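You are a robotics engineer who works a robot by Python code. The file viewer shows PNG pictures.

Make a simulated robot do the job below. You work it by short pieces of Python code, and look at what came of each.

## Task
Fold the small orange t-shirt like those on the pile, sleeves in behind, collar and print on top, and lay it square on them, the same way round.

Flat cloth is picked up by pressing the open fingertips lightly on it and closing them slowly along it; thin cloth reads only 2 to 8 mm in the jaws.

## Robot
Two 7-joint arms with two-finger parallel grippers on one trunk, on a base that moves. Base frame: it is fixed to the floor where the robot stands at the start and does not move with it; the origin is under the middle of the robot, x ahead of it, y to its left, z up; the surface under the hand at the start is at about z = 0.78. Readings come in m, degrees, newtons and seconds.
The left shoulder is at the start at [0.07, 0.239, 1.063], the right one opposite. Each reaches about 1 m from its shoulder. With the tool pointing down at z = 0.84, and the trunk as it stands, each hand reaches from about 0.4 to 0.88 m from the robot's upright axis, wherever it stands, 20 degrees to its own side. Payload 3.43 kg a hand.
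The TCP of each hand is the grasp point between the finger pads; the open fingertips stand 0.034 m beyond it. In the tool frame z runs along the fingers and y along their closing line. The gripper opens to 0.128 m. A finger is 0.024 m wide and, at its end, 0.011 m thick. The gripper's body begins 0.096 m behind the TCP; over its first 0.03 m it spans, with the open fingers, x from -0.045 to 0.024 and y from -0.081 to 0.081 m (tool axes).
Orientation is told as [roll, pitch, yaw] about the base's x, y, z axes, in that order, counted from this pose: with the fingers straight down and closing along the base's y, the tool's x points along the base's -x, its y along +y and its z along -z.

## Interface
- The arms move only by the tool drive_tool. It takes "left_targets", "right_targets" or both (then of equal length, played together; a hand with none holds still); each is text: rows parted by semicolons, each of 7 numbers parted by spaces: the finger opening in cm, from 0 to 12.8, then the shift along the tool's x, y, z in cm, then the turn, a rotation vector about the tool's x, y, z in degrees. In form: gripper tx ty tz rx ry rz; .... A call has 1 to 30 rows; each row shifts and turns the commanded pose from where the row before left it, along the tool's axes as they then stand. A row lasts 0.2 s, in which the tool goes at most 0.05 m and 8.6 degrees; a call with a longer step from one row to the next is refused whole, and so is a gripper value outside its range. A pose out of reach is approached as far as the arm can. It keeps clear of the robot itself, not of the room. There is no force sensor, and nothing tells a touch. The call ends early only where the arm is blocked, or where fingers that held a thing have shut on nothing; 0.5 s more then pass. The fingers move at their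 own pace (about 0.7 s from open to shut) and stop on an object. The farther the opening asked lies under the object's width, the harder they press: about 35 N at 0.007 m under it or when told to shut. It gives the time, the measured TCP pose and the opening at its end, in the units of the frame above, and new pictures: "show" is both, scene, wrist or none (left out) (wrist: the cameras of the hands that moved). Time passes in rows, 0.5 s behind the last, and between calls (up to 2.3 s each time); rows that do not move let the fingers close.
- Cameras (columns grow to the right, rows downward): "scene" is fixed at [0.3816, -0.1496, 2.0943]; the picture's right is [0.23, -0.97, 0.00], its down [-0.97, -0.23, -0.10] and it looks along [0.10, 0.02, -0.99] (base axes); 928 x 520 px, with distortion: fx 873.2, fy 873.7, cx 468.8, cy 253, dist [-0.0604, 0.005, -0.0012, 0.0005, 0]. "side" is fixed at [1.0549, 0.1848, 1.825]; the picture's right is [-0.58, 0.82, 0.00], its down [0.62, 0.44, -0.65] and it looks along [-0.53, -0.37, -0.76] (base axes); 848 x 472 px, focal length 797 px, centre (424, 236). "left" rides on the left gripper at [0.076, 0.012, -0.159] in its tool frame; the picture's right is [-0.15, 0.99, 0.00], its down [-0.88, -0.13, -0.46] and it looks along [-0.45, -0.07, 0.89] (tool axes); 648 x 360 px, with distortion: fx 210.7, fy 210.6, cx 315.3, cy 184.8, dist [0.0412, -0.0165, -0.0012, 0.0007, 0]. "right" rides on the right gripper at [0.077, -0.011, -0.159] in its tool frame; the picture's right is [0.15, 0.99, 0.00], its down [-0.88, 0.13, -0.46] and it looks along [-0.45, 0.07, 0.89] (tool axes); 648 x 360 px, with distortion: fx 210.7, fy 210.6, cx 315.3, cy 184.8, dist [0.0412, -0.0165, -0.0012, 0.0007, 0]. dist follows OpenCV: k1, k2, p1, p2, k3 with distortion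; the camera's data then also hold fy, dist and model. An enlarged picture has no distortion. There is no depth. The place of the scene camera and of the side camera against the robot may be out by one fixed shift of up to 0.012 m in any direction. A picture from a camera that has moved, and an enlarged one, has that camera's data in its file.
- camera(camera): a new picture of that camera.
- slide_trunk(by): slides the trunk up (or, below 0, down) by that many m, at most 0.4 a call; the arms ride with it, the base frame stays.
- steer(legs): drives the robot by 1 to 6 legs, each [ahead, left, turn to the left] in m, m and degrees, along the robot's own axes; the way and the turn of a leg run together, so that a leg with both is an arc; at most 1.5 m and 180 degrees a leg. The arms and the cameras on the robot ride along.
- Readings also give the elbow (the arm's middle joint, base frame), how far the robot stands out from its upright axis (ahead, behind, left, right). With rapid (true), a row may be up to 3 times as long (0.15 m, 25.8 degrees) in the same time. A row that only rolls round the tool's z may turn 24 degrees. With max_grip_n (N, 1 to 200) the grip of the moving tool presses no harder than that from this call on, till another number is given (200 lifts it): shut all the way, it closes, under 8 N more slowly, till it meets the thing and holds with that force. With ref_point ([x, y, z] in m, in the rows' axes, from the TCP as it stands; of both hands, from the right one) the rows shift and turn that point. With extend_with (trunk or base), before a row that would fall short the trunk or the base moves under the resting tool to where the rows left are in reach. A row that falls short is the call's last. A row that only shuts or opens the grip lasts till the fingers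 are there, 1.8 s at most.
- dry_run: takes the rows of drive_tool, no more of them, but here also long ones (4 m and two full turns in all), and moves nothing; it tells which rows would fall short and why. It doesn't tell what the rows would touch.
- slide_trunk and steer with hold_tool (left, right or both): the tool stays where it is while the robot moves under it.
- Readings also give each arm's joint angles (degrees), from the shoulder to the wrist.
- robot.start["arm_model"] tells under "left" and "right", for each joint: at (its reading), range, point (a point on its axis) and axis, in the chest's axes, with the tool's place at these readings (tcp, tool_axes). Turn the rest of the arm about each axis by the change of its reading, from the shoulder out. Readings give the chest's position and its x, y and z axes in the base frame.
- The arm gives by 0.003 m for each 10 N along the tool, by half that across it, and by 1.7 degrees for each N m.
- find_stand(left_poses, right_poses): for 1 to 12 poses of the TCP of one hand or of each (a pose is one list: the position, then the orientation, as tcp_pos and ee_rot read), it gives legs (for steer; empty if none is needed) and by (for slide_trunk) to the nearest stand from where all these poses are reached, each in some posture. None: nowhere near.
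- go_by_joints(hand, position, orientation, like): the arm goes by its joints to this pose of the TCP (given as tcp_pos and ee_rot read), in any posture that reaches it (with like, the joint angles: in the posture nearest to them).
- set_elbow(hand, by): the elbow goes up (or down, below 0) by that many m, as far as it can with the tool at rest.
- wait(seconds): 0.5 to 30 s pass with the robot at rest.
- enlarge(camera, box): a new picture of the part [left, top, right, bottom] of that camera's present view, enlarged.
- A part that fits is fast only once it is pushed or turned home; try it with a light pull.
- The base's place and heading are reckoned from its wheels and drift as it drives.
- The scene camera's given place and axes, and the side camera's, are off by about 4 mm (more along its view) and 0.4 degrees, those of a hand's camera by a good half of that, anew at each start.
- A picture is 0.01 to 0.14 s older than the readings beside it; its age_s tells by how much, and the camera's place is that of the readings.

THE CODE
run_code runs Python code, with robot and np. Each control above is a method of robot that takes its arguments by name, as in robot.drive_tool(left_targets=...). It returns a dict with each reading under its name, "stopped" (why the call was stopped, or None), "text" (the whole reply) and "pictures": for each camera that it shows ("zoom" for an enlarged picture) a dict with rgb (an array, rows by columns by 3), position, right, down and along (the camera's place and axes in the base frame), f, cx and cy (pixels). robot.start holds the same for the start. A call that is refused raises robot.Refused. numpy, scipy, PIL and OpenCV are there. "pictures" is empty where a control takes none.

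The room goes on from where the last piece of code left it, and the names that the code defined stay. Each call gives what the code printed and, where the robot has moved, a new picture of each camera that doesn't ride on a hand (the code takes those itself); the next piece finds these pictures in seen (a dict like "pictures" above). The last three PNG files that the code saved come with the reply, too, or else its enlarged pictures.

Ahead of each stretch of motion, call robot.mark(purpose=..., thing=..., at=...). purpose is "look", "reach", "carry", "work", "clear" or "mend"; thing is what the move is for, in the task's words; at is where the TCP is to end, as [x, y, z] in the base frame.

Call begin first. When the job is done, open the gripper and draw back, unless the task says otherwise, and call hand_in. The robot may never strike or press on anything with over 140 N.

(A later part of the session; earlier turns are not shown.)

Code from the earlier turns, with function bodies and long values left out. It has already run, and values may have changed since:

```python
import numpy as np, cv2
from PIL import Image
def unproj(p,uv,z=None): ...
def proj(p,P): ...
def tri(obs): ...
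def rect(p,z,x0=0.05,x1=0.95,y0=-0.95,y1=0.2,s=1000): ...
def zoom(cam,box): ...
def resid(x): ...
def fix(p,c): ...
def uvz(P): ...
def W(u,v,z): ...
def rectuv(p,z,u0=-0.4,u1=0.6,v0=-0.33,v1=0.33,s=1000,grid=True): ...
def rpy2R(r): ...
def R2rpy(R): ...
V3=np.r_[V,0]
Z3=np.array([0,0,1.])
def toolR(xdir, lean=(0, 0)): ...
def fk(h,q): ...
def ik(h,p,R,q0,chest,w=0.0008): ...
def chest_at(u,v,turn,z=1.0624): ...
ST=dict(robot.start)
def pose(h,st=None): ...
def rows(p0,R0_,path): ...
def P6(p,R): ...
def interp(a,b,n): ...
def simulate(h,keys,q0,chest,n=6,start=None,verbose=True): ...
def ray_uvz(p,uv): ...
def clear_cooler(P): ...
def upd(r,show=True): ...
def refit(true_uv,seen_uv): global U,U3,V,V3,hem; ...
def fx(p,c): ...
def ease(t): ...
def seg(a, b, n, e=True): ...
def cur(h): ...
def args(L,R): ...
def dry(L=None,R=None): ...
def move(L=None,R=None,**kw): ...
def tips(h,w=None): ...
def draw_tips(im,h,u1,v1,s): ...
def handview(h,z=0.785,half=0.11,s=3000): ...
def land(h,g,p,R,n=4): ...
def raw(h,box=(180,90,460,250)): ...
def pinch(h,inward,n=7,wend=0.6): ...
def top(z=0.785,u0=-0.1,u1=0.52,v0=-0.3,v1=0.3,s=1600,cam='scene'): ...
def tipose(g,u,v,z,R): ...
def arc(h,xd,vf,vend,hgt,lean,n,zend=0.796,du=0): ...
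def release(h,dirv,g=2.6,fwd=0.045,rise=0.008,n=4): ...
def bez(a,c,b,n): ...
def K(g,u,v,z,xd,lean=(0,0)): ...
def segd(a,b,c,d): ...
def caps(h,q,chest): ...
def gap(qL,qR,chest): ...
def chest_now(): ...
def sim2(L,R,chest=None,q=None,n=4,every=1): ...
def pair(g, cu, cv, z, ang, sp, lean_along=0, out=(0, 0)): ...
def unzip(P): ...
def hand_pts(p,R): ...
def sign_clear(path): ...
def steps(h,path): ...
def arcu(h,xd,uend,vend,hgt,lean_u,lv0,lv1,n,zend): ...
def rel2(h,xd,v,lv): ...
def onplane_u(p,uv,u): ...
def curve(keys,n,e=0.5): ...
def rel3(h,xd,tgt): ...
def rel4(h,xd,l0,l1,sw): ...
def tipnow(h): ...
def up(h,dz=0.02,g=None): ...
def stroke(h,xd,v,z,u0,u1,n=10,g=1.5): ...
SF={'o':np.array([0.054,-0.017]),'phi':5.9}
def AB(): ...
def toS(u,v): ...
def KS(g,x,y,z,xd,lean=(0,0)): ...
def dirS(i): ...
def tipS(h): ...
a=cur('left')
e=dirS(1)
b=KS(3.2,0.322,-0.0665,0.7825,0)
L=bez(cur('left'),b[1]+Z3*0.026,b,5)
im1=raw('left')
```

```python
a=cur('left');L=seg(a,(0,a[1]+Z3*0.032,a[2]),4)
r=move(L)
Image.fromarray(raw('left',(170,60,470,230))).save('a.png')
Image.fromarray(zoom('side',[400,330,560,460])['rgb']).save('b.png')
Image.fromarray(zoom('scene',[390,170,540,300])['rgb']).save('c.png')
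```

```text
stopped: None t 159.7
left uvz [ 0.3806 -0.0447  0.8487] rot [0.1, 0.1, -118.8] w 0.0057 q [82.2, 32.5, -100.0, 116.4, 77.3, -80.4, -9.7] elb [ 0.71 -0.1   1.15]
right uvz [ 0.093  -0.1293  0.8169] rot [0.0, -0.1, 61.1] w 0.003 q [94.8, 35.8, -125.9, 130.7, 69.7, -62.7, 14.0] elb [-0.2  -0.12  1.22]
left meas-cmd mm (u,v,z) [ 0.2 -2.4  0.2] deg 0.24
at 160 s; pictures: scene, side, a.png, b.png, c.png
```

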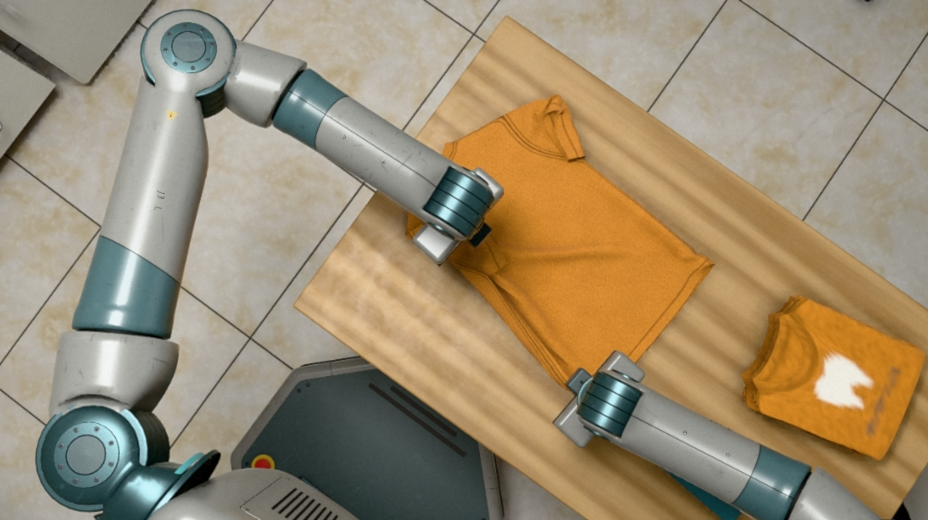

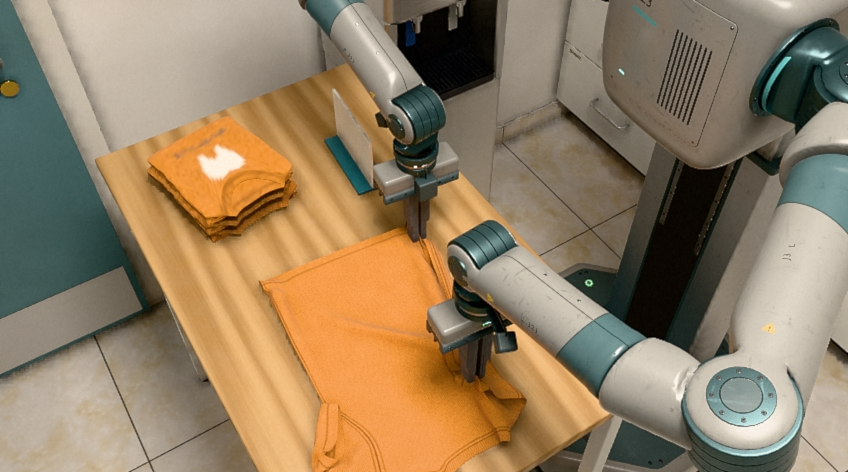

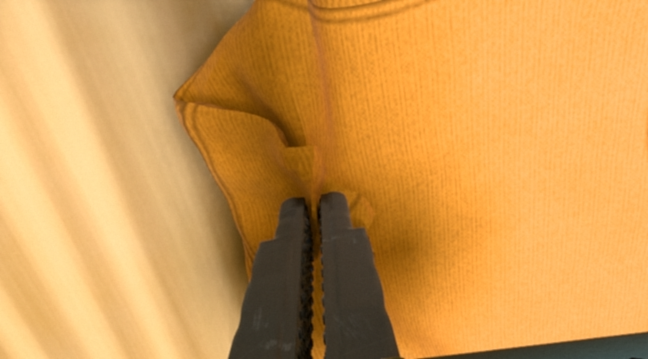

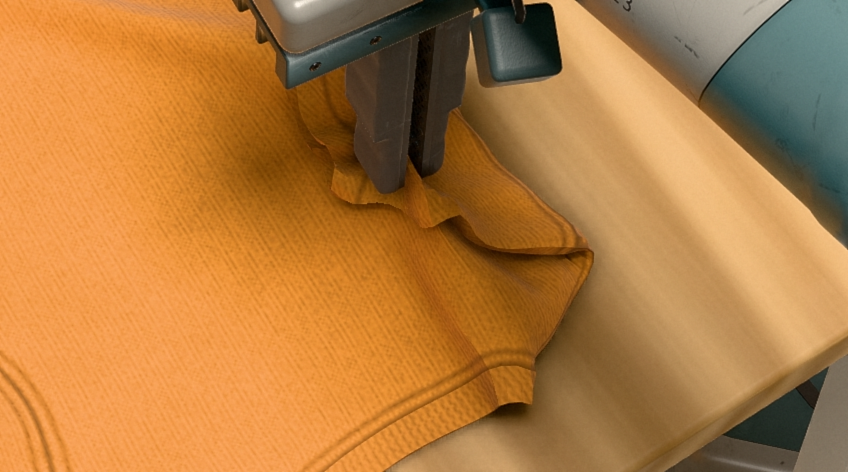

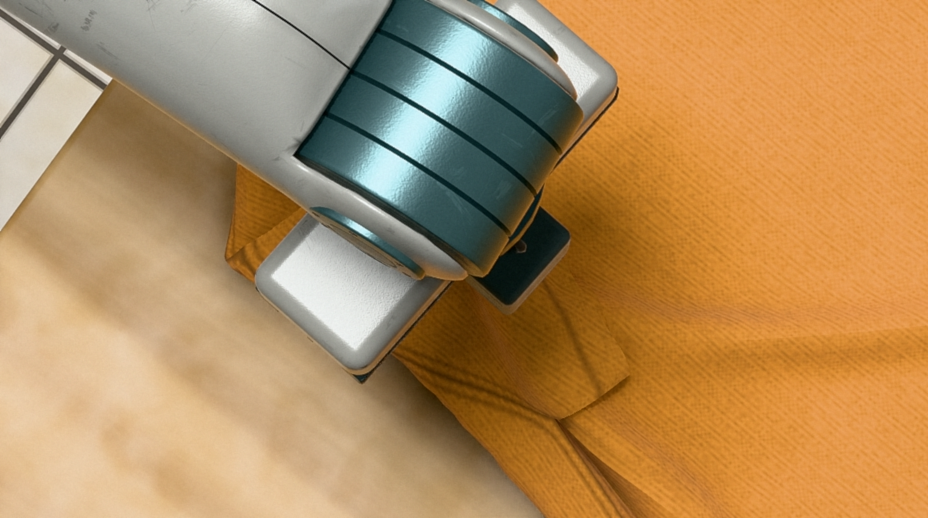

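```python
a=cur('left');x,y,z=tipS('left')
L=[KS(0,x,y-0.008,z-0.008,0),KS(0,x,y-0.015,z-0.018,0),KS(0,x,y-0.019,z-0.027,0),KS(0,x,y-0.020,0.7825,0)]
L+=[KS(g,x,y-0.020-(g-0.6)/200,0.7825,0) for g in(1.3,1.8,2.3,2.8,3.3,3.6)]
y2=y-0.020-0.015
L+=[KS(3.6,x,y2-0.003,0.7825,0),KS(3.6,x,y2-0.004,0.79,0),KS(3.0,x,y2+0.004,0.812,0)]
r=move(L)
Image.fromarray(handview('left',0.789,0.08,4000)).save('a.png')
Image.fromarray(zoom('side',[400,330,560,460])['rgb']).save('b.png')
Image.fromarray(top(0.788,-0.06,0.52,-0.2,0.28,1900)).save('c.png')
print(tipS('left'),tipS('right'))
```

```text
stopped: None t 163.1
left uvz [ 0.3843 -0.0753  0.8466] rot [0.2, 0.1, -119.1] w 0.0308 q [81.6, 33.6, -101.0, 121.8, 75.3, -80.7, -5.4] elb [ 0.71 -0.11  1.15]
right uvz [ 0.0931 -0.1294  0.8169] rot [0.0, -0.1, 61.1] w 0.003 q [94.7, 35.7, -125.9, 130.6, 69.6, -62.7, 14.0] elb [-0.2  -0.12  1.22]
left meas-cmd mm (u,v,z) [ 0.8 -2.2  0.6] deg 0.25
[ 0.322  -0.0897  0.812 ] [ 0.026  -0.114   0.7815]
at 163 s; pictures: scene, side, a.png, b.png, c.png
```

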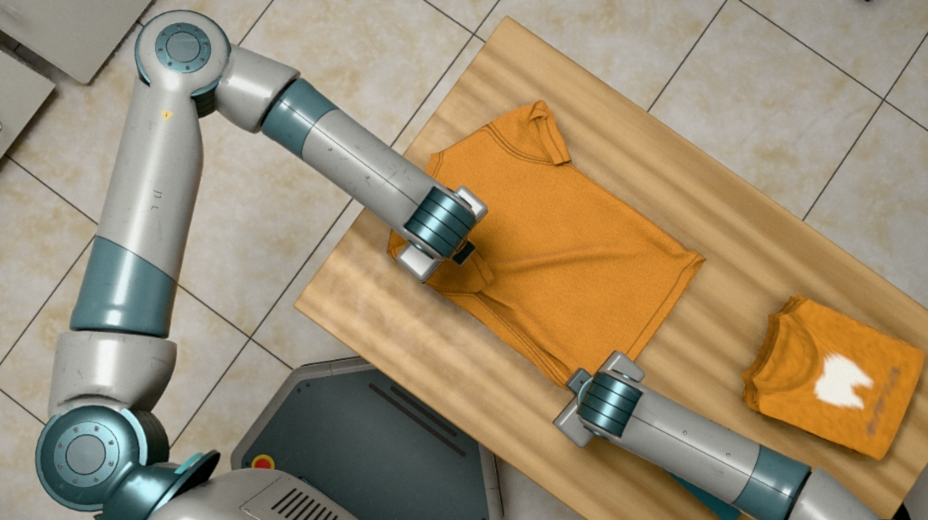

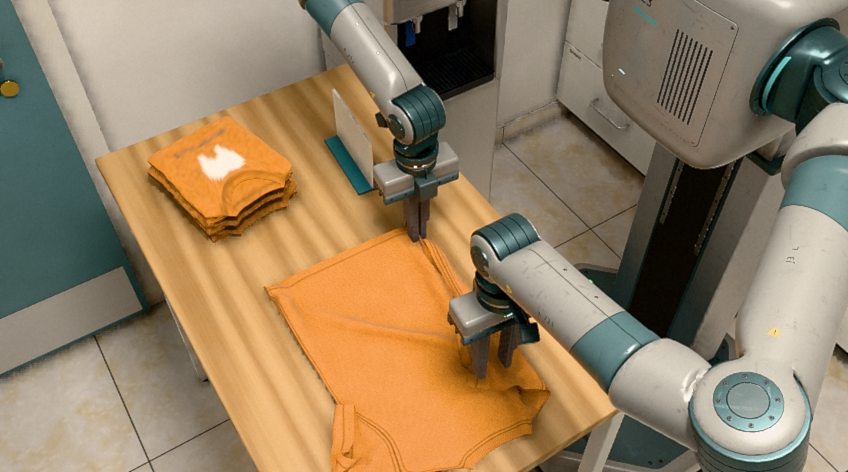

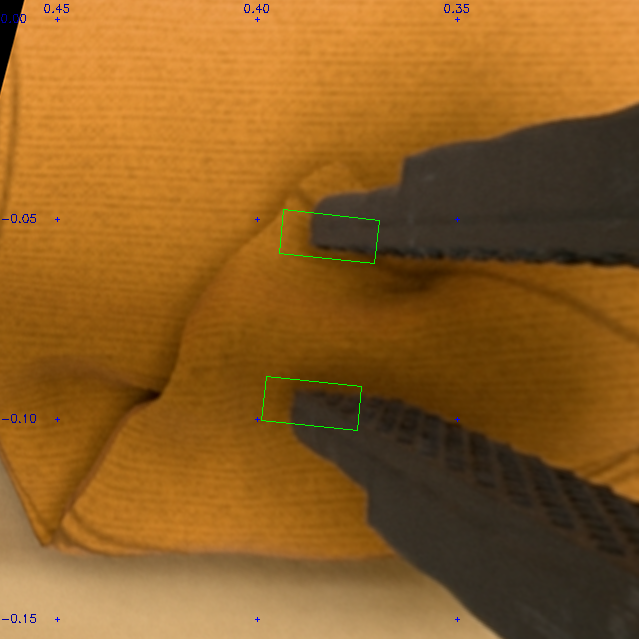

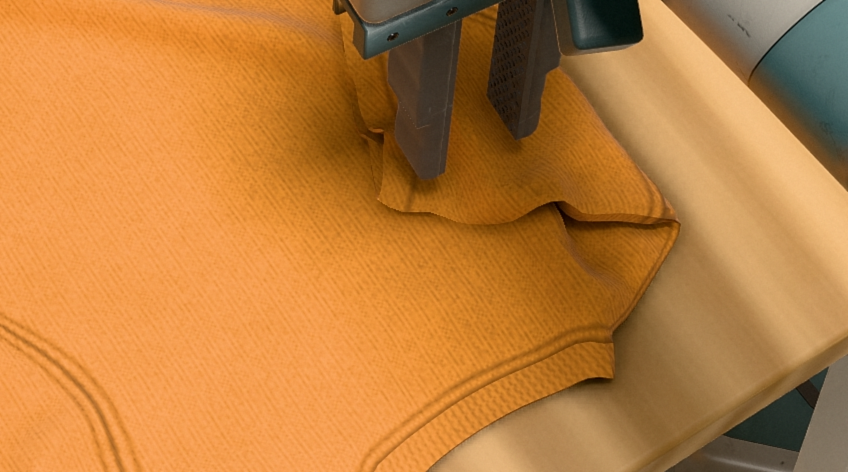

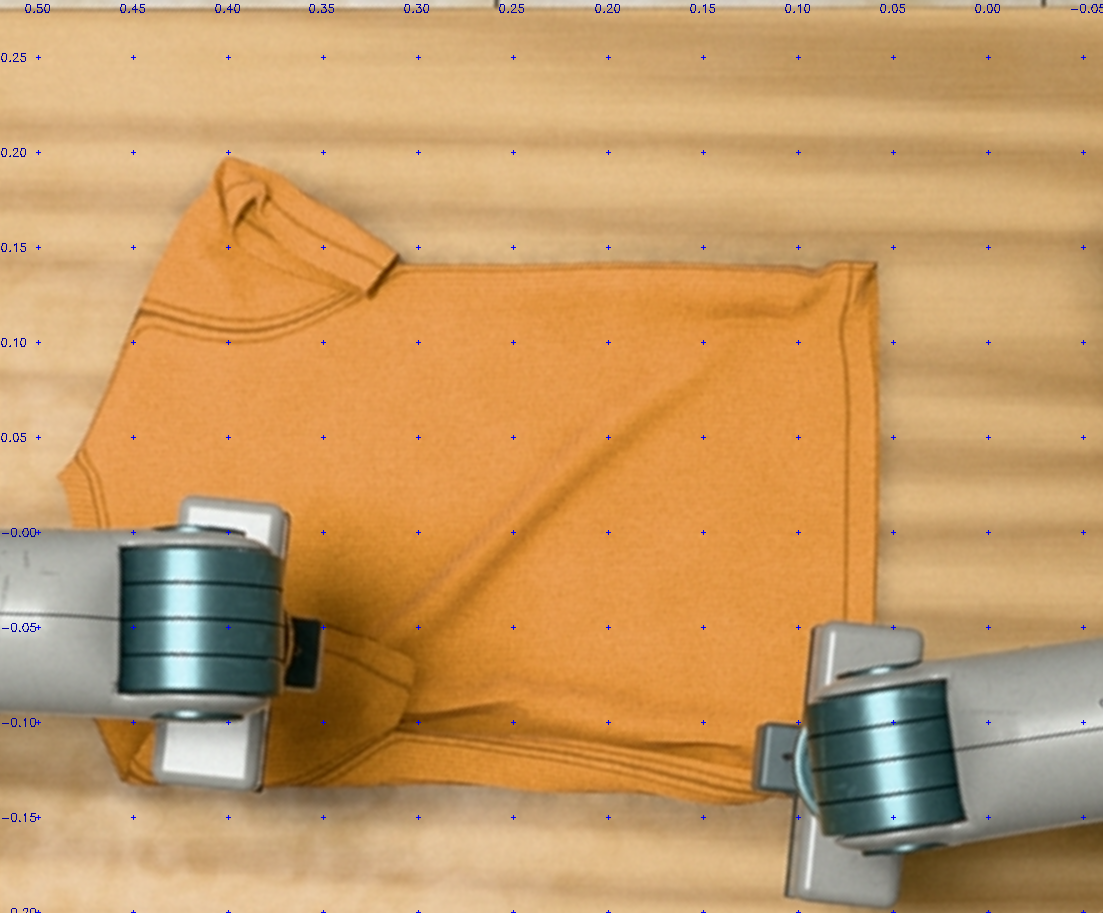

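```python
a=K(0.0,0.392,-0.119,0.783,0)
L=bez(cur('left'),a[1]+Z3*0.034,(0,a[1]+Z3*0.006,a[2]),5)+[a]
b=K(0.0,0.388,-0.152,0.783,0);L+=seg(a,b,6)
L+=[(0,b[1]+Z3*0.008,b[2])];L+=bez(L[-1],b[1]+Z3*0.04,K(2.8,0.381,-0.078,0.825,0),6)
if 'every row' in dry(L):
    r=move(L)
    Image.fromarray(handview('left',0.788,0.09,3600)).save('a.png')
    Image.fromarray(zoom('side',[400,320,570,460])['rgb']).save('b.png')
    Image.fromarray(top(0.788,-0.06,0.52,-0.2,0.28,1900)).save('c.png')
```

```text
dry: every row is in reach
stopped: None t 167.5
left uvz [ 0.3821 -0.0802  0.8596] rot [0.0, -0.1, -113.0] w 0.0281 q [82.5, 33.6, -100.0, 123.1, 76.7, -81.6, 1.5] elb [ 0.72 -0.11  1.15]
right uvz [ 0.0931 -0.1294  0.8169] rot [-0.1, -0.1, 61.1] w 0.003 q [94.7, 35.7, -125.9, 130.6, 69.6, -62.7, 14.1] elb [-0.2  -0.12  1.22]
left meas-cmd mm (u,v,z) [ 1.1 -2.2  0.6] deg 0.14
at 167 s; pictures: scene, side, a.png, b.png, c.png
```

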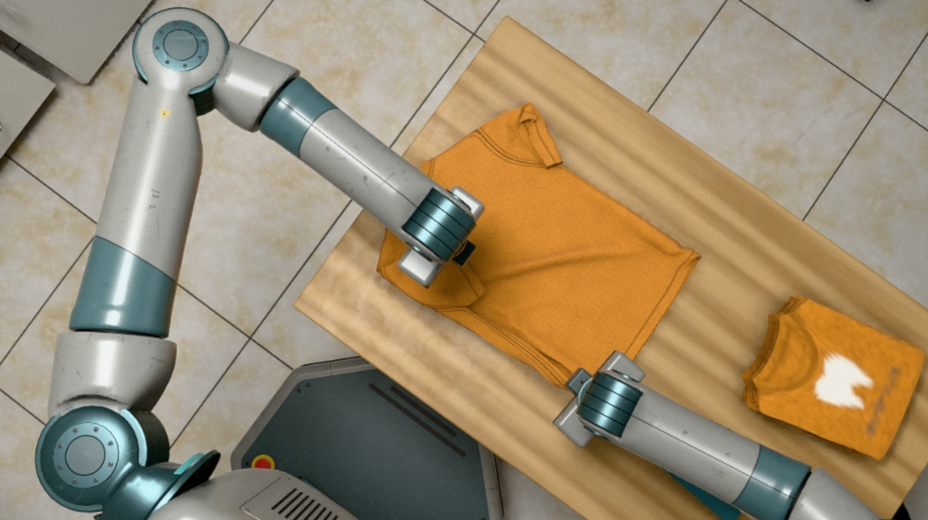

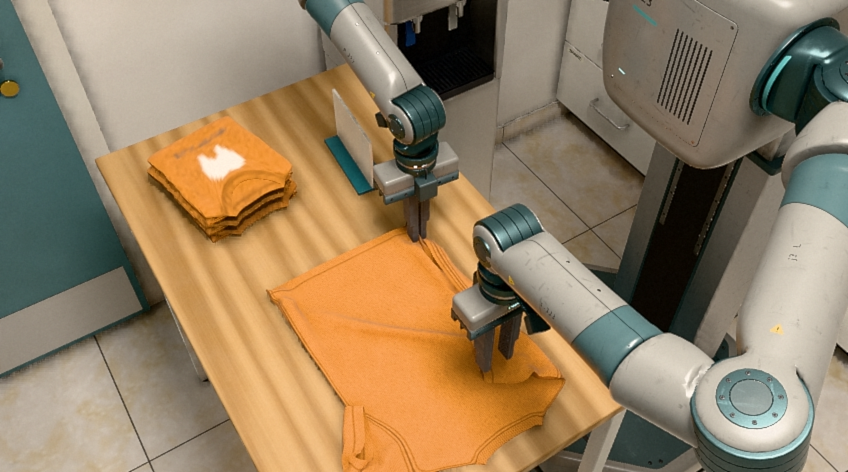

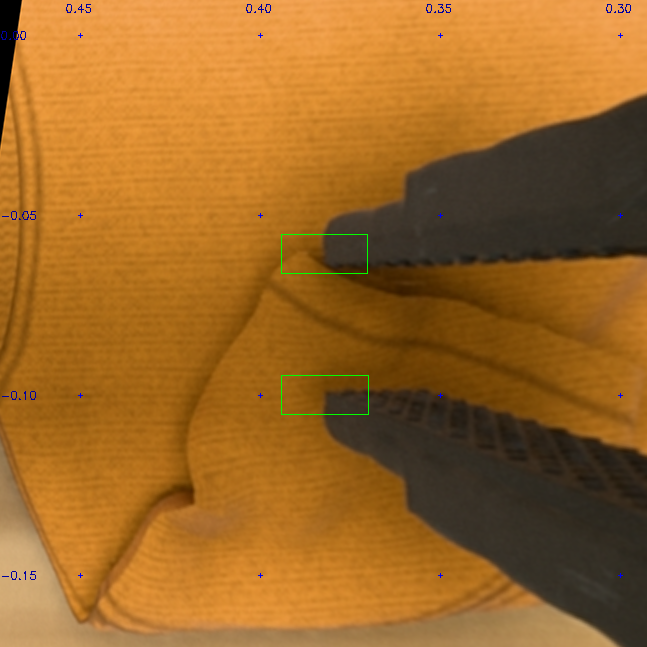

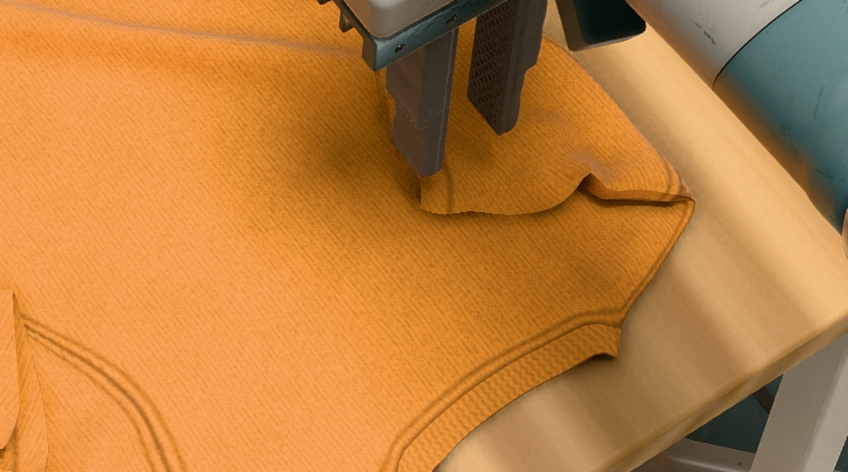

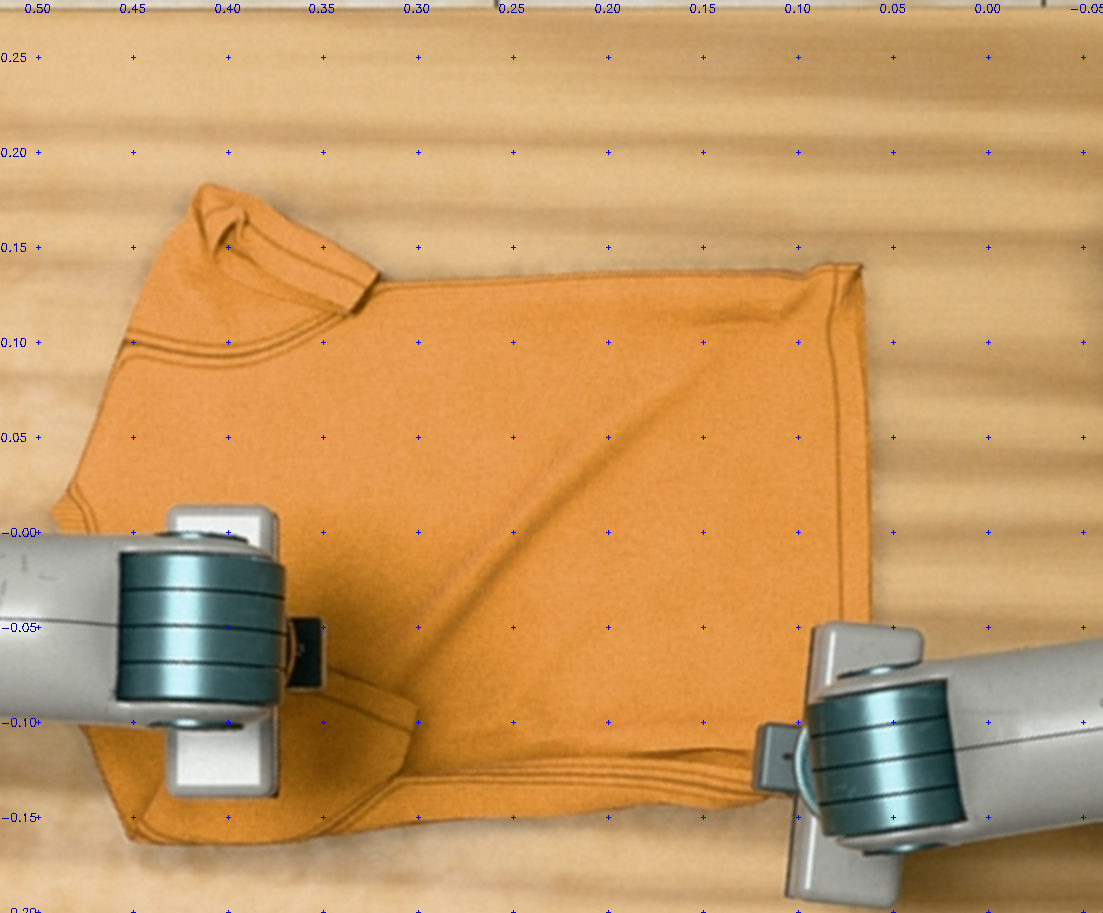

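```python
b=K(2.8,0.383,-0.092,0.7838,0)
L=bez(cur('left'),b[1]+Z3*0.03,(2.8,b[1]+Z3*0.006,b[2]),4)+[(2.8,b[1]+Z3*0.002,b[2]),b]
r=move(L)
im1=raw('left')
r=move(pinch('left',-V3*0.8,n=6))
Image.fromarray(np.hstack([im1,raw('left')])).save('a.png')
Image.fromarray(top(0.788,-0.06,0.52,-0.2,0.28,1900)).save('c.png')
```

```text
stopped: None t 168.9
left uvz [ 0.3839 -0.0945  0.8196] rot [0.1, -0.1, -113.0] w 0.0281 q [78.3, 33.6, -102.3, 123.3, 71.1, -80.0, 3.0] elb [ 0.71 -0.11  1.13]
right uvz [ 0.0931 -0.1294  0.8169] rot [-0.1, -0.1, 61.1] w 0.003 q [94.7, 35.7, -126.0, 130.6, 69.6, -62.7, 14.0] elb [-0.2  -0.12  1.22]
left meas-cmd mm (u,v,z) [ 0.9 -2.5  1.8] deg 0.17
stopped: None t 170.9
left uvz [ 0.3844 -0.1032  0.8194] rot [0.1, -0.2, -113.0] w 0.0027 q [78.0, 33.8, -102.4, 124.8, 70.4, -80.3, 4.3] elb [ 0.72 -0.11  1.12]
right uvz [ 0.0931 -0.1294  0.8169] rot [-0.1, -0.1, 61.1] w 0.003 q [94.7, 35.7, -125.9, 130.6, 69.6, -62.7, 14.0] elb [-0.2  -0.12  1.22]
left meas-cmd mm (u,v,z) [ 1.4 -2.4  1.6] deg 0.24
at 171 s; pictures: scene, side, a.png, c.png
```

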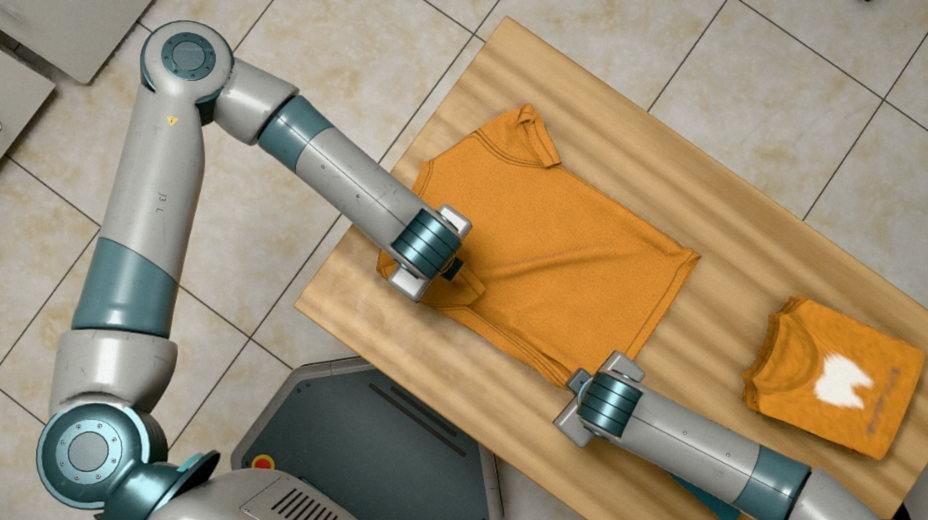

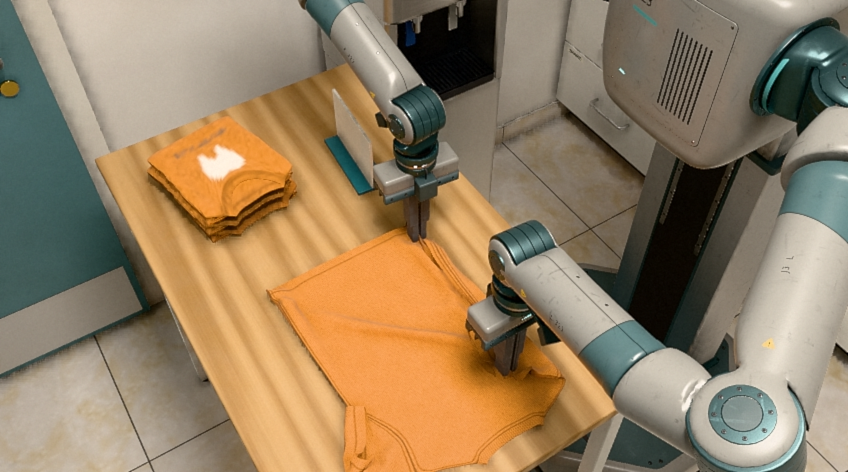

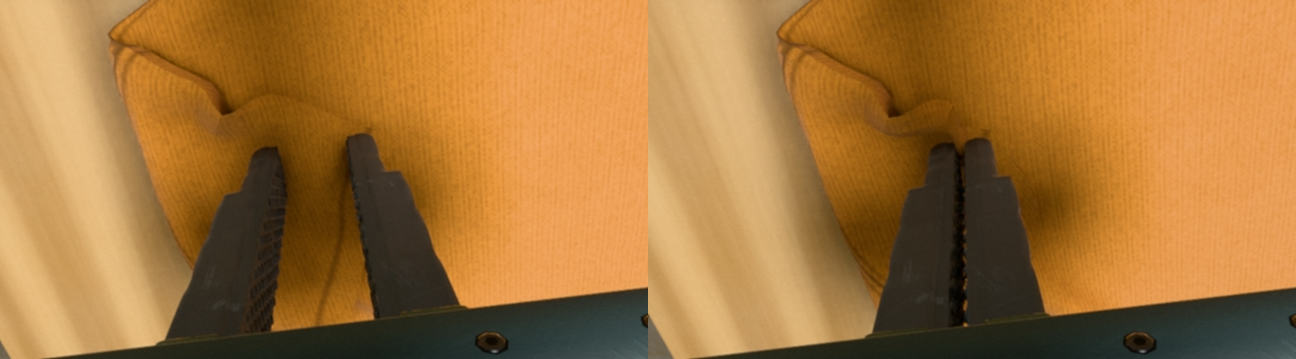

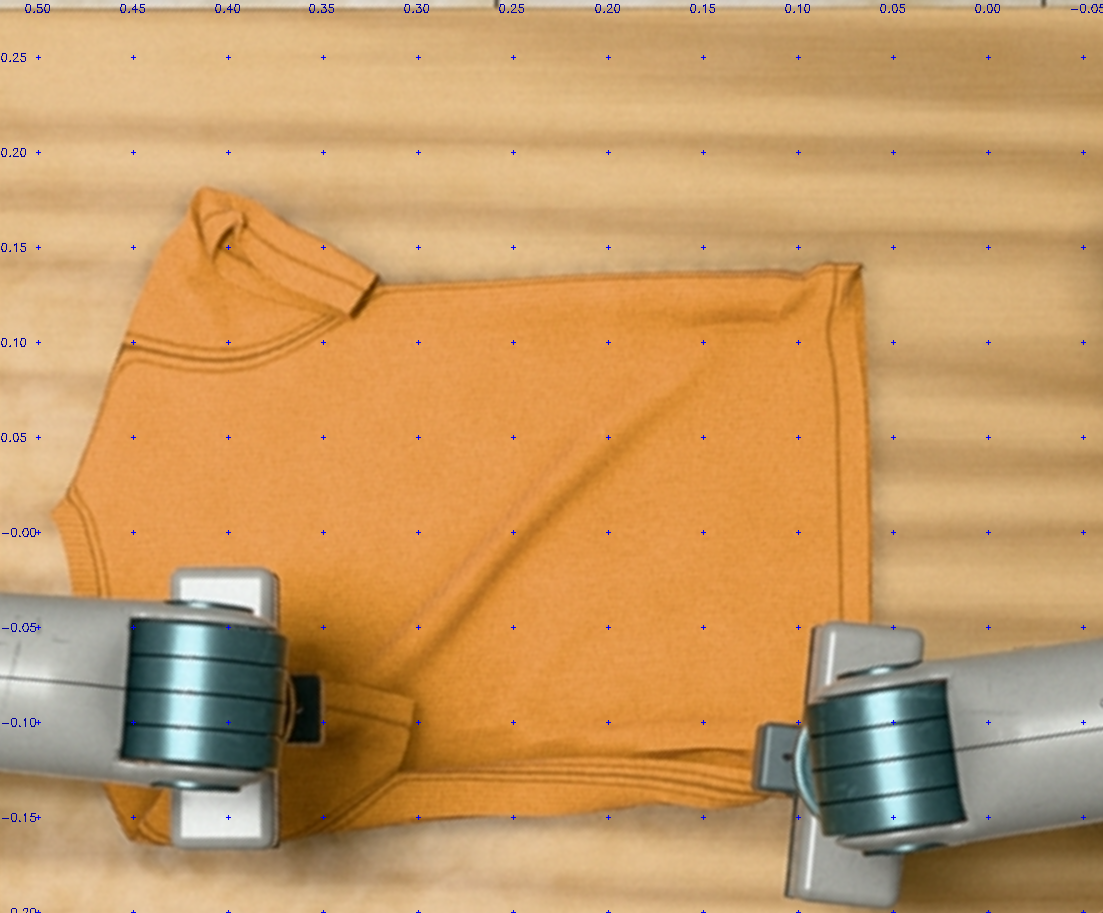

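```python
SF.update(o=np.array([0.062,-0.020]),phi=-2.9)
def blend(h,keys,n,xd,e=0.5):
    # keys: (u,v,z,lean_u,lean_v,xdir offset)
    return [K(0,u,v,z,xd+dx,(lu,lv)) for u,v,z,lu,lv,dx in curve(keys,n,e)]
tl,tr=tipnow('left'),tipnow('right')
L=blend('left',[(*tl,0,0,0),(0.384,-0.098,0.825,0,0,0),(0.385,-0.07,0.848,0,4,-1),(0.387,-0.028,0.825,0,8,-2),(0.388,-0.007,0.792,0,8,-3)],18,0)
R=blend('right',[(*tr,0,0,5.9),(0.091,-0.124,0.80,0,6,4),(0.091,-0.108,0.812,0,20,1),(0.092,-0.088,0.806,0,34,-2),(0.092,-0.078,0.796,0,40,-2.9)],18,180)
print(steps('left',L),steps('right',R),sign_clear(R))
robot.mark(purpose='mend',thing='small orange t-shirt: fold the near side in again',at=[float(x) for x in W(0.388,-0.005,0.826)])
if 'every row' in dry(L,R):
    r=move(L,R)
    Image.fromarray(np.hstack([raw('left',(140,40,500,260)),raw('right',(140,40,500,260))])).save('a.png')
    Image.fromarray(top(0.788,-0.04,0.52,-0.2,0.22,1900)).save('c.png')
```

```text
[0.014 1.671] [0.007 4.026] 0.066
dry: every row is in reach
stopped: None t 175.6
left uvz [ 0.3889 -0.0046  0.8266] rot [-8.0, 0.1, -110.0] w 0.0027 q [79.7, 30.8, -98.3, 102.0, 85.9, -80.7, -14.8] elb [ 0.7  -0.1   1.14]
right uvz [ 0.092  -0.0565  0.8213] rot [39.8, -1.5, 68.9] w 0.0027 q [87.4, 26.3, -119.0, 84.8, 123.2, -84.3, -44.6] elb [-0.14 -0.09  1.18]
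left meas-cmd mm (u,v,z) [ 0.9 -2.4  0.9] deg 0.34
right meas-cmd mm (u,v,z) [-0.  -0.4 -0.7] deg 0.46
at 176 s; pictures: scene, side, a.png, c.png
```

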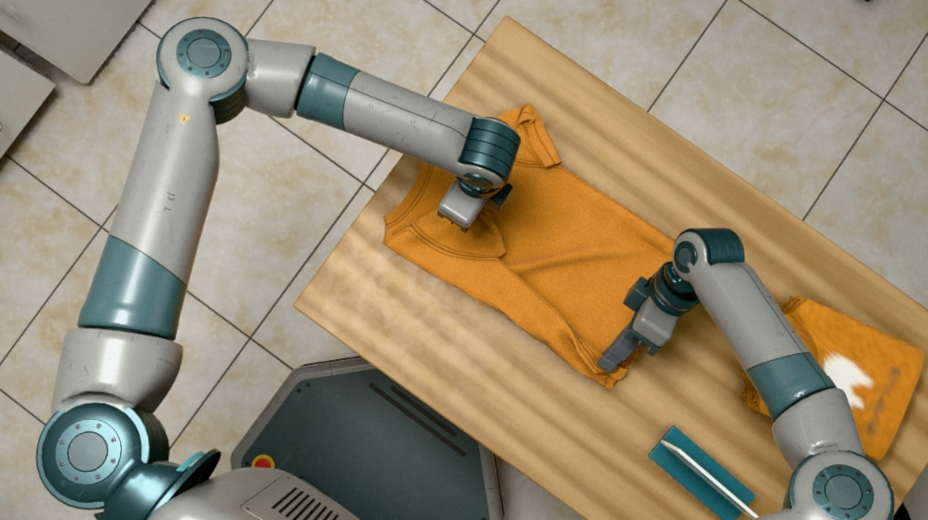

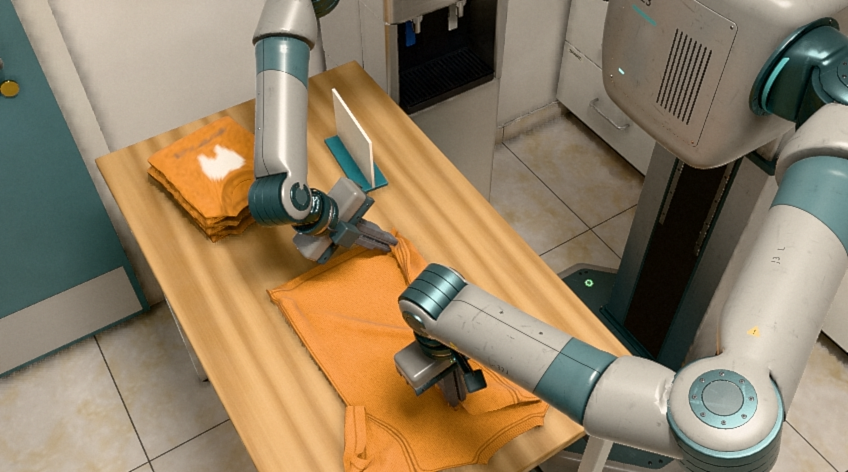

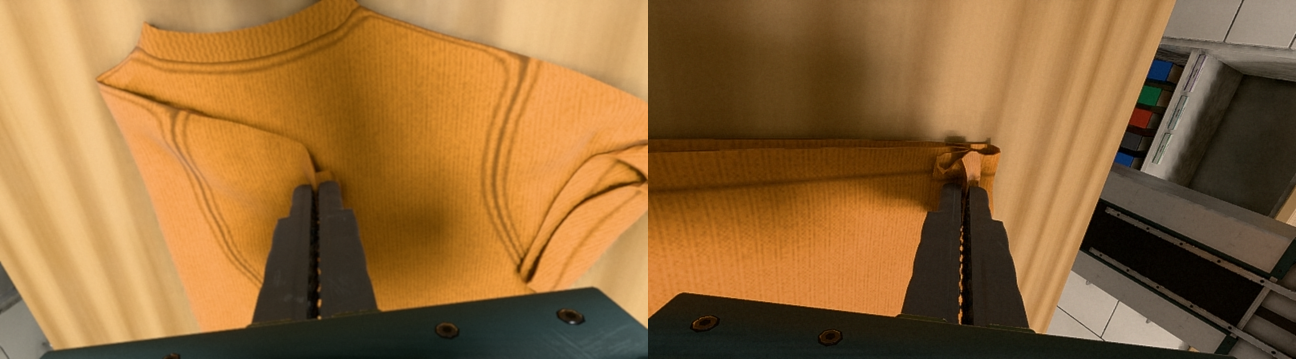

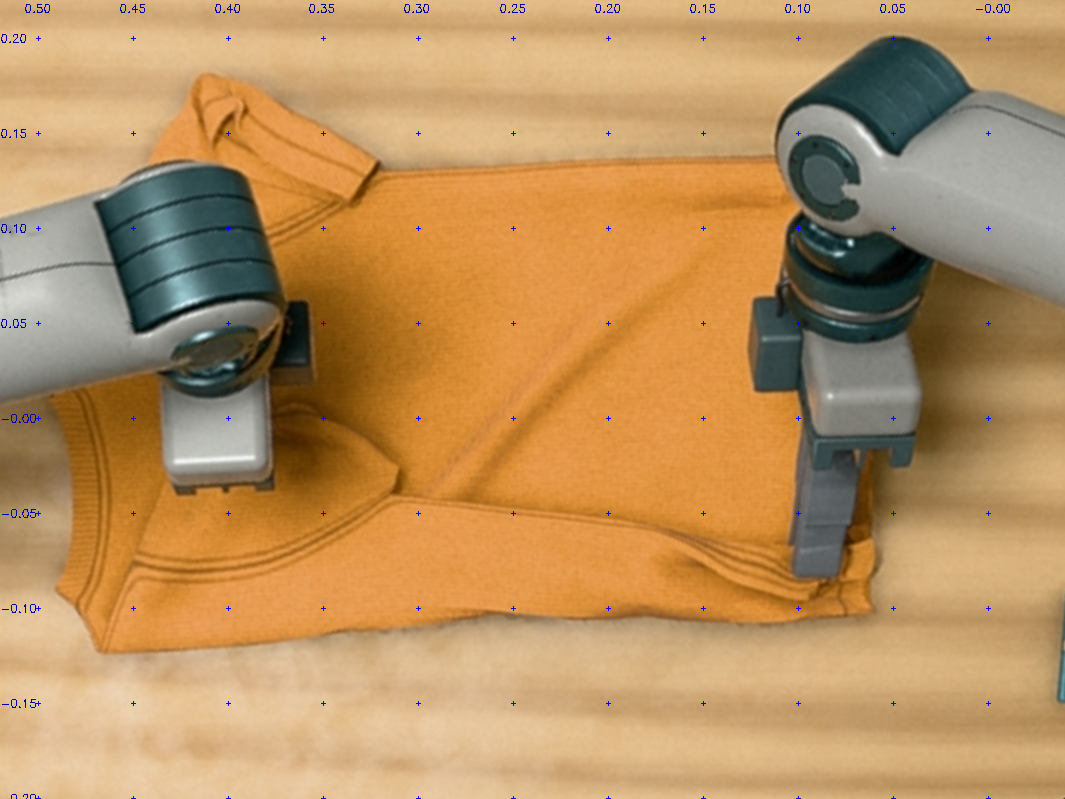

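```python
u0,v0,z0=tipnow('left')
L=[K(g,u0,v0+dv,z0+dz,-3,(0,l)) for g,dv,dz,l in[(1.3,0.005,0,8),(2.0,0.008,0.001,7),(2.6,0.012,0.002,6),(2.6,0.020,0.003,5),(2.6,0.030,0.006,4),(2.6,0.040,0.014,3),(2.6,0.05,0.028,2)]]
R=release('right',V3,g=2.4,fwd=0.05,rise=0.004)
L+=bez(L[-1],W(0.395,0.10,0.90),K(3.2,0.402,0.155,0.845,-3),9)
R+=bez(R[-1],W(0.09,0.05,0.90),K(3.2,0.088,0.122,0.84,177),9)
print(steps('left',L),steps('right',R))
robot.mark(purpose='mend',thing='small orange t-shirt: fold the far side in again',at=[float(x) for x in W(0.402,0.155,0.82)])
if 'every row' in dry(L,R):
    r=move(L,R)
    Image.fromarray(np.hstack([handview('left',0.792,0.08,4000),handview('right',0.787,0.08,4000)])).save('a.png')
    zB=fx(zoom('side',[300,380,420,472]),'side');zD=fx(zoom('scene',[470,85,590,180]),'scene');Image.fromarray(np.hstack([zB['rgb'],cv2.resize(zD['rgb'],(848,472))])).save('b.png')
    Image.fromarray(top(0.788,-0.04,0.52,-0.2,0.22,1900)).save('c.png')
```

```text
[0.017 1.   ] [0.02  5.542]
dry: every row is in reach
stopped: None t 179.3
left uvz [0.4032 0.1529 0.8797] rot [0.0, 0.0, -110.0] w 0.0315 q [84.7, 24.4, -94.8, 77.0, 86.6, -81.9, -33.4] elb [ 0.65 -0.08  1.17]
right uvz [0.0885 0.1213 0.8728] rot [0.0, 0.1, 69.9] w 0.0304 q [98.1, 26.7, -119.2, 85.4, 99.7, -65.3, -38.7] elb [-0.14 -0.09  1.25]
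left meas-cmd mm (u,v,z) [ 1.2 -2.1  0.7] deg 0.10
right meas-cmd mm (u,v,z) [ 0.5 -0.7 -1.2] deg 0.10
at 179 s; pictures: scene, side, a.png, b.png, c.png
```

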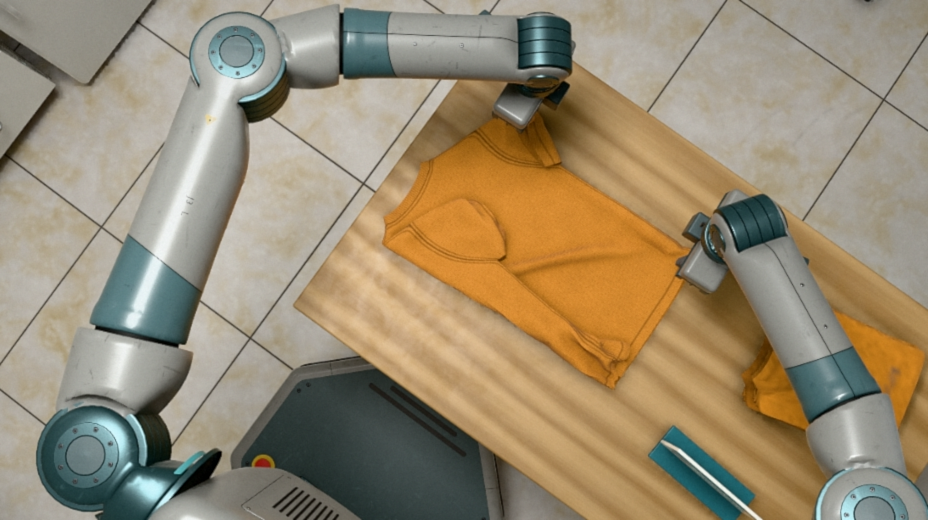

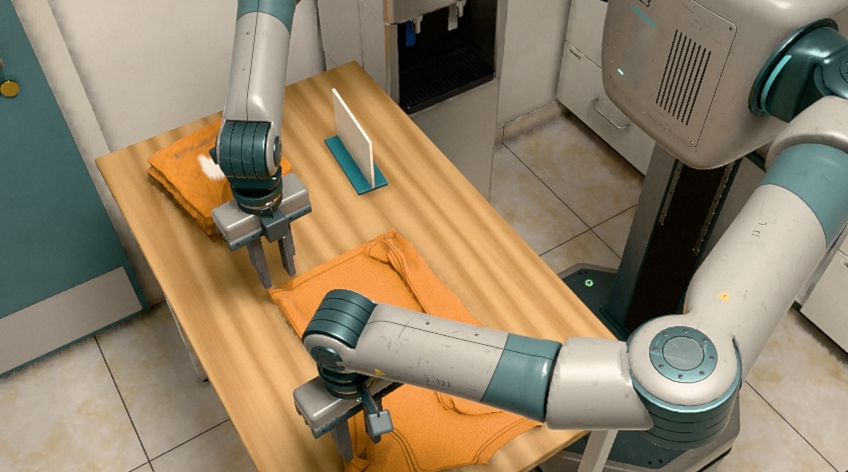

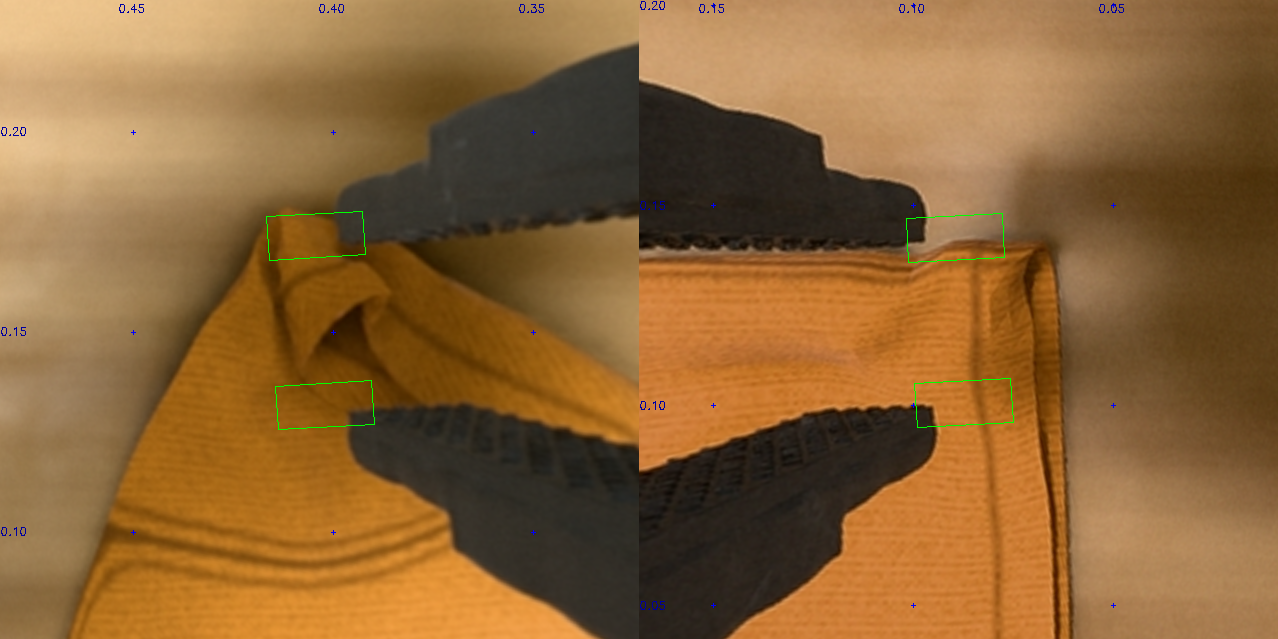

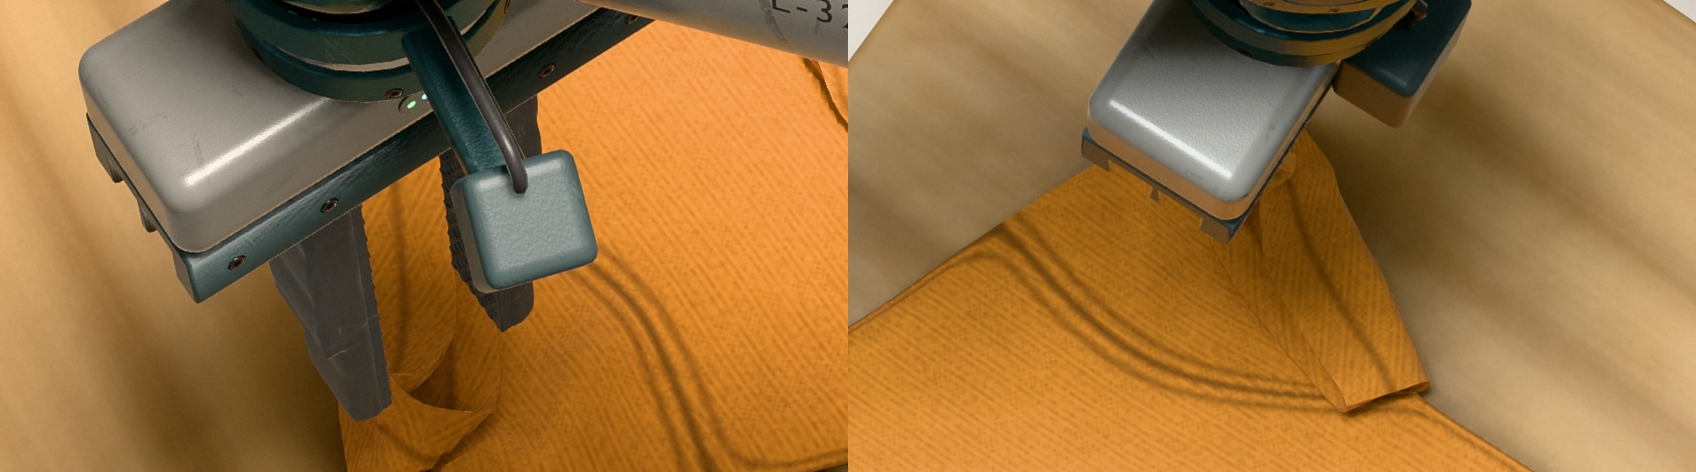

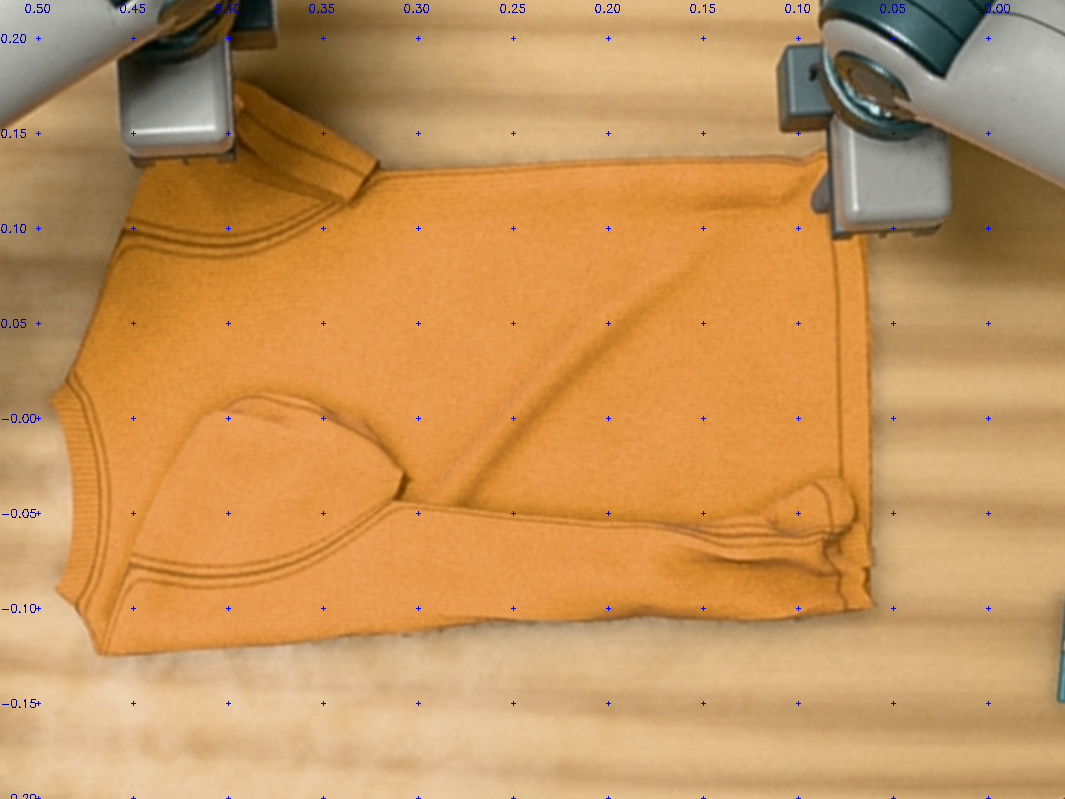

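```python
L=land('left',*K(3.2,0.399,0.156,0.7888,-3),3);R=land('right',*K(3.2,0.0885,0.1195,0.7815,177),3)
r=move(L,R)
a=cur('left');Lp=[(g,a[1]+V3*0.0004*(i+1),a[2]) for i,g in enumerate(np.linspace(3.2,1.0,7)[1:])];Lp+=[(0,)+Lp[-1][1:]]*3
r=move(Lp,pinch('right',-V3*0.8))
Image.fromarray(np.hstack([raw('left'),raw('right')])).save('a.png')
if ST['left_width']>0.0015 and ST['right_width']>0.0015:
    tl,tr=tipnow('left'),tipnow('right')
    L=blend('left',[(*tl,0,0,-3),(0.402,0.175,0.808,0,0,-3),(0.408,0.208,0.802,0,0,-3)],8,0)
    R=blend('right',[(*tr,0,0,-3),(0.092,0.111,0.789,0,0,-3),(0.099,0.114,0.79,0,0,-3)],8,180)
    if 'every row' in dry(L,R):
        r=move(L,R)
        Image.fromarray(np.hstack([raw('left',(140,40,500,260)),raw('right',(140,40,500,260))])).save('b.png')
        Image.fromarray(top(0.788,-0.04,0.52,-0.2,0.22,1900)).save('c.png')
```

```text
stopped: None t 180.9
left uvz [0.4001 0.1533 0.8235] rot [0.0, 0.0, -110.0] w 0.0315 q [81.1, 22.8, -97.5, 73.8, 84.7, -77.1, -34.3] elb [ 0.64 -0.08  1.14]
right uvz [0.0889 0.1191 0.8166] rot [-0.1, 0.1, 69.9] w 0.0304 q [93.5, 25.4, -121.1, 83.0, 97.1, -61.1, -38.4] elb [-0.13 -0.09  1.22]
left meas-cmd mm (u,v,z) [ 1.1 -2.7  0.7] deg 0.10
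right meas-cmd mm (u,v,z) [ 0.4 -0.4  1.1] deg 0.14
stopped: None t 182.7
left uvz [0.4001 0.1559 0.8238] rot [-0.2, 0.0, -110.0] w 0.003 q [81.0, 22.5, -97.3, 72.9, 85.0, -77.3, -34.9] elb [ 0.64 -0.08  1.14]
right uvz [0.0897 0.1094 0.8166] rot [-0.4, -0.1, 69.9] w 0.0038 q [93.8, 26.2, -121.3, 85.6, 95.8, -60.4, -36.4] elb [-0.14 -0.09  1.22]
left meas-cmd mm (u,v,z) [ 1.1 -2.5  1. ] deg 0.22
right meas-cmd mm (u,v,z) [1.2 0.3 1.1] deg 0.41
dry: every row is in reach
stopped: None t 184.9
left uvz [0.4097 0.2057 0.8367] rot [0.2, -0.2, -110.0] w 0.003 q [81.4, 18.3, -95.1, 59.4, 86.6, -78.7, -44.7] elb [ 0.61 -0.07  1.14]
right uvz [0.0994 0.1128 0.823 ] rot [-0.2, 0.0, 69.8] w 0.0038 q [94.0, 25.2, -120.5, 84.9, 96.5, -61.5, -36.2] elb [-0.13 -0.09  1.22]
left meas-cmd mm (u,v,z) [ 1.7 -2.3  0.7] deg 0.30
right meas-cmd mm (u,v,z) [ 0.4 -1.2 -1. ] deg 0.22
at 185 s; pictures: scene, side, a.png, b.png, c.png
```

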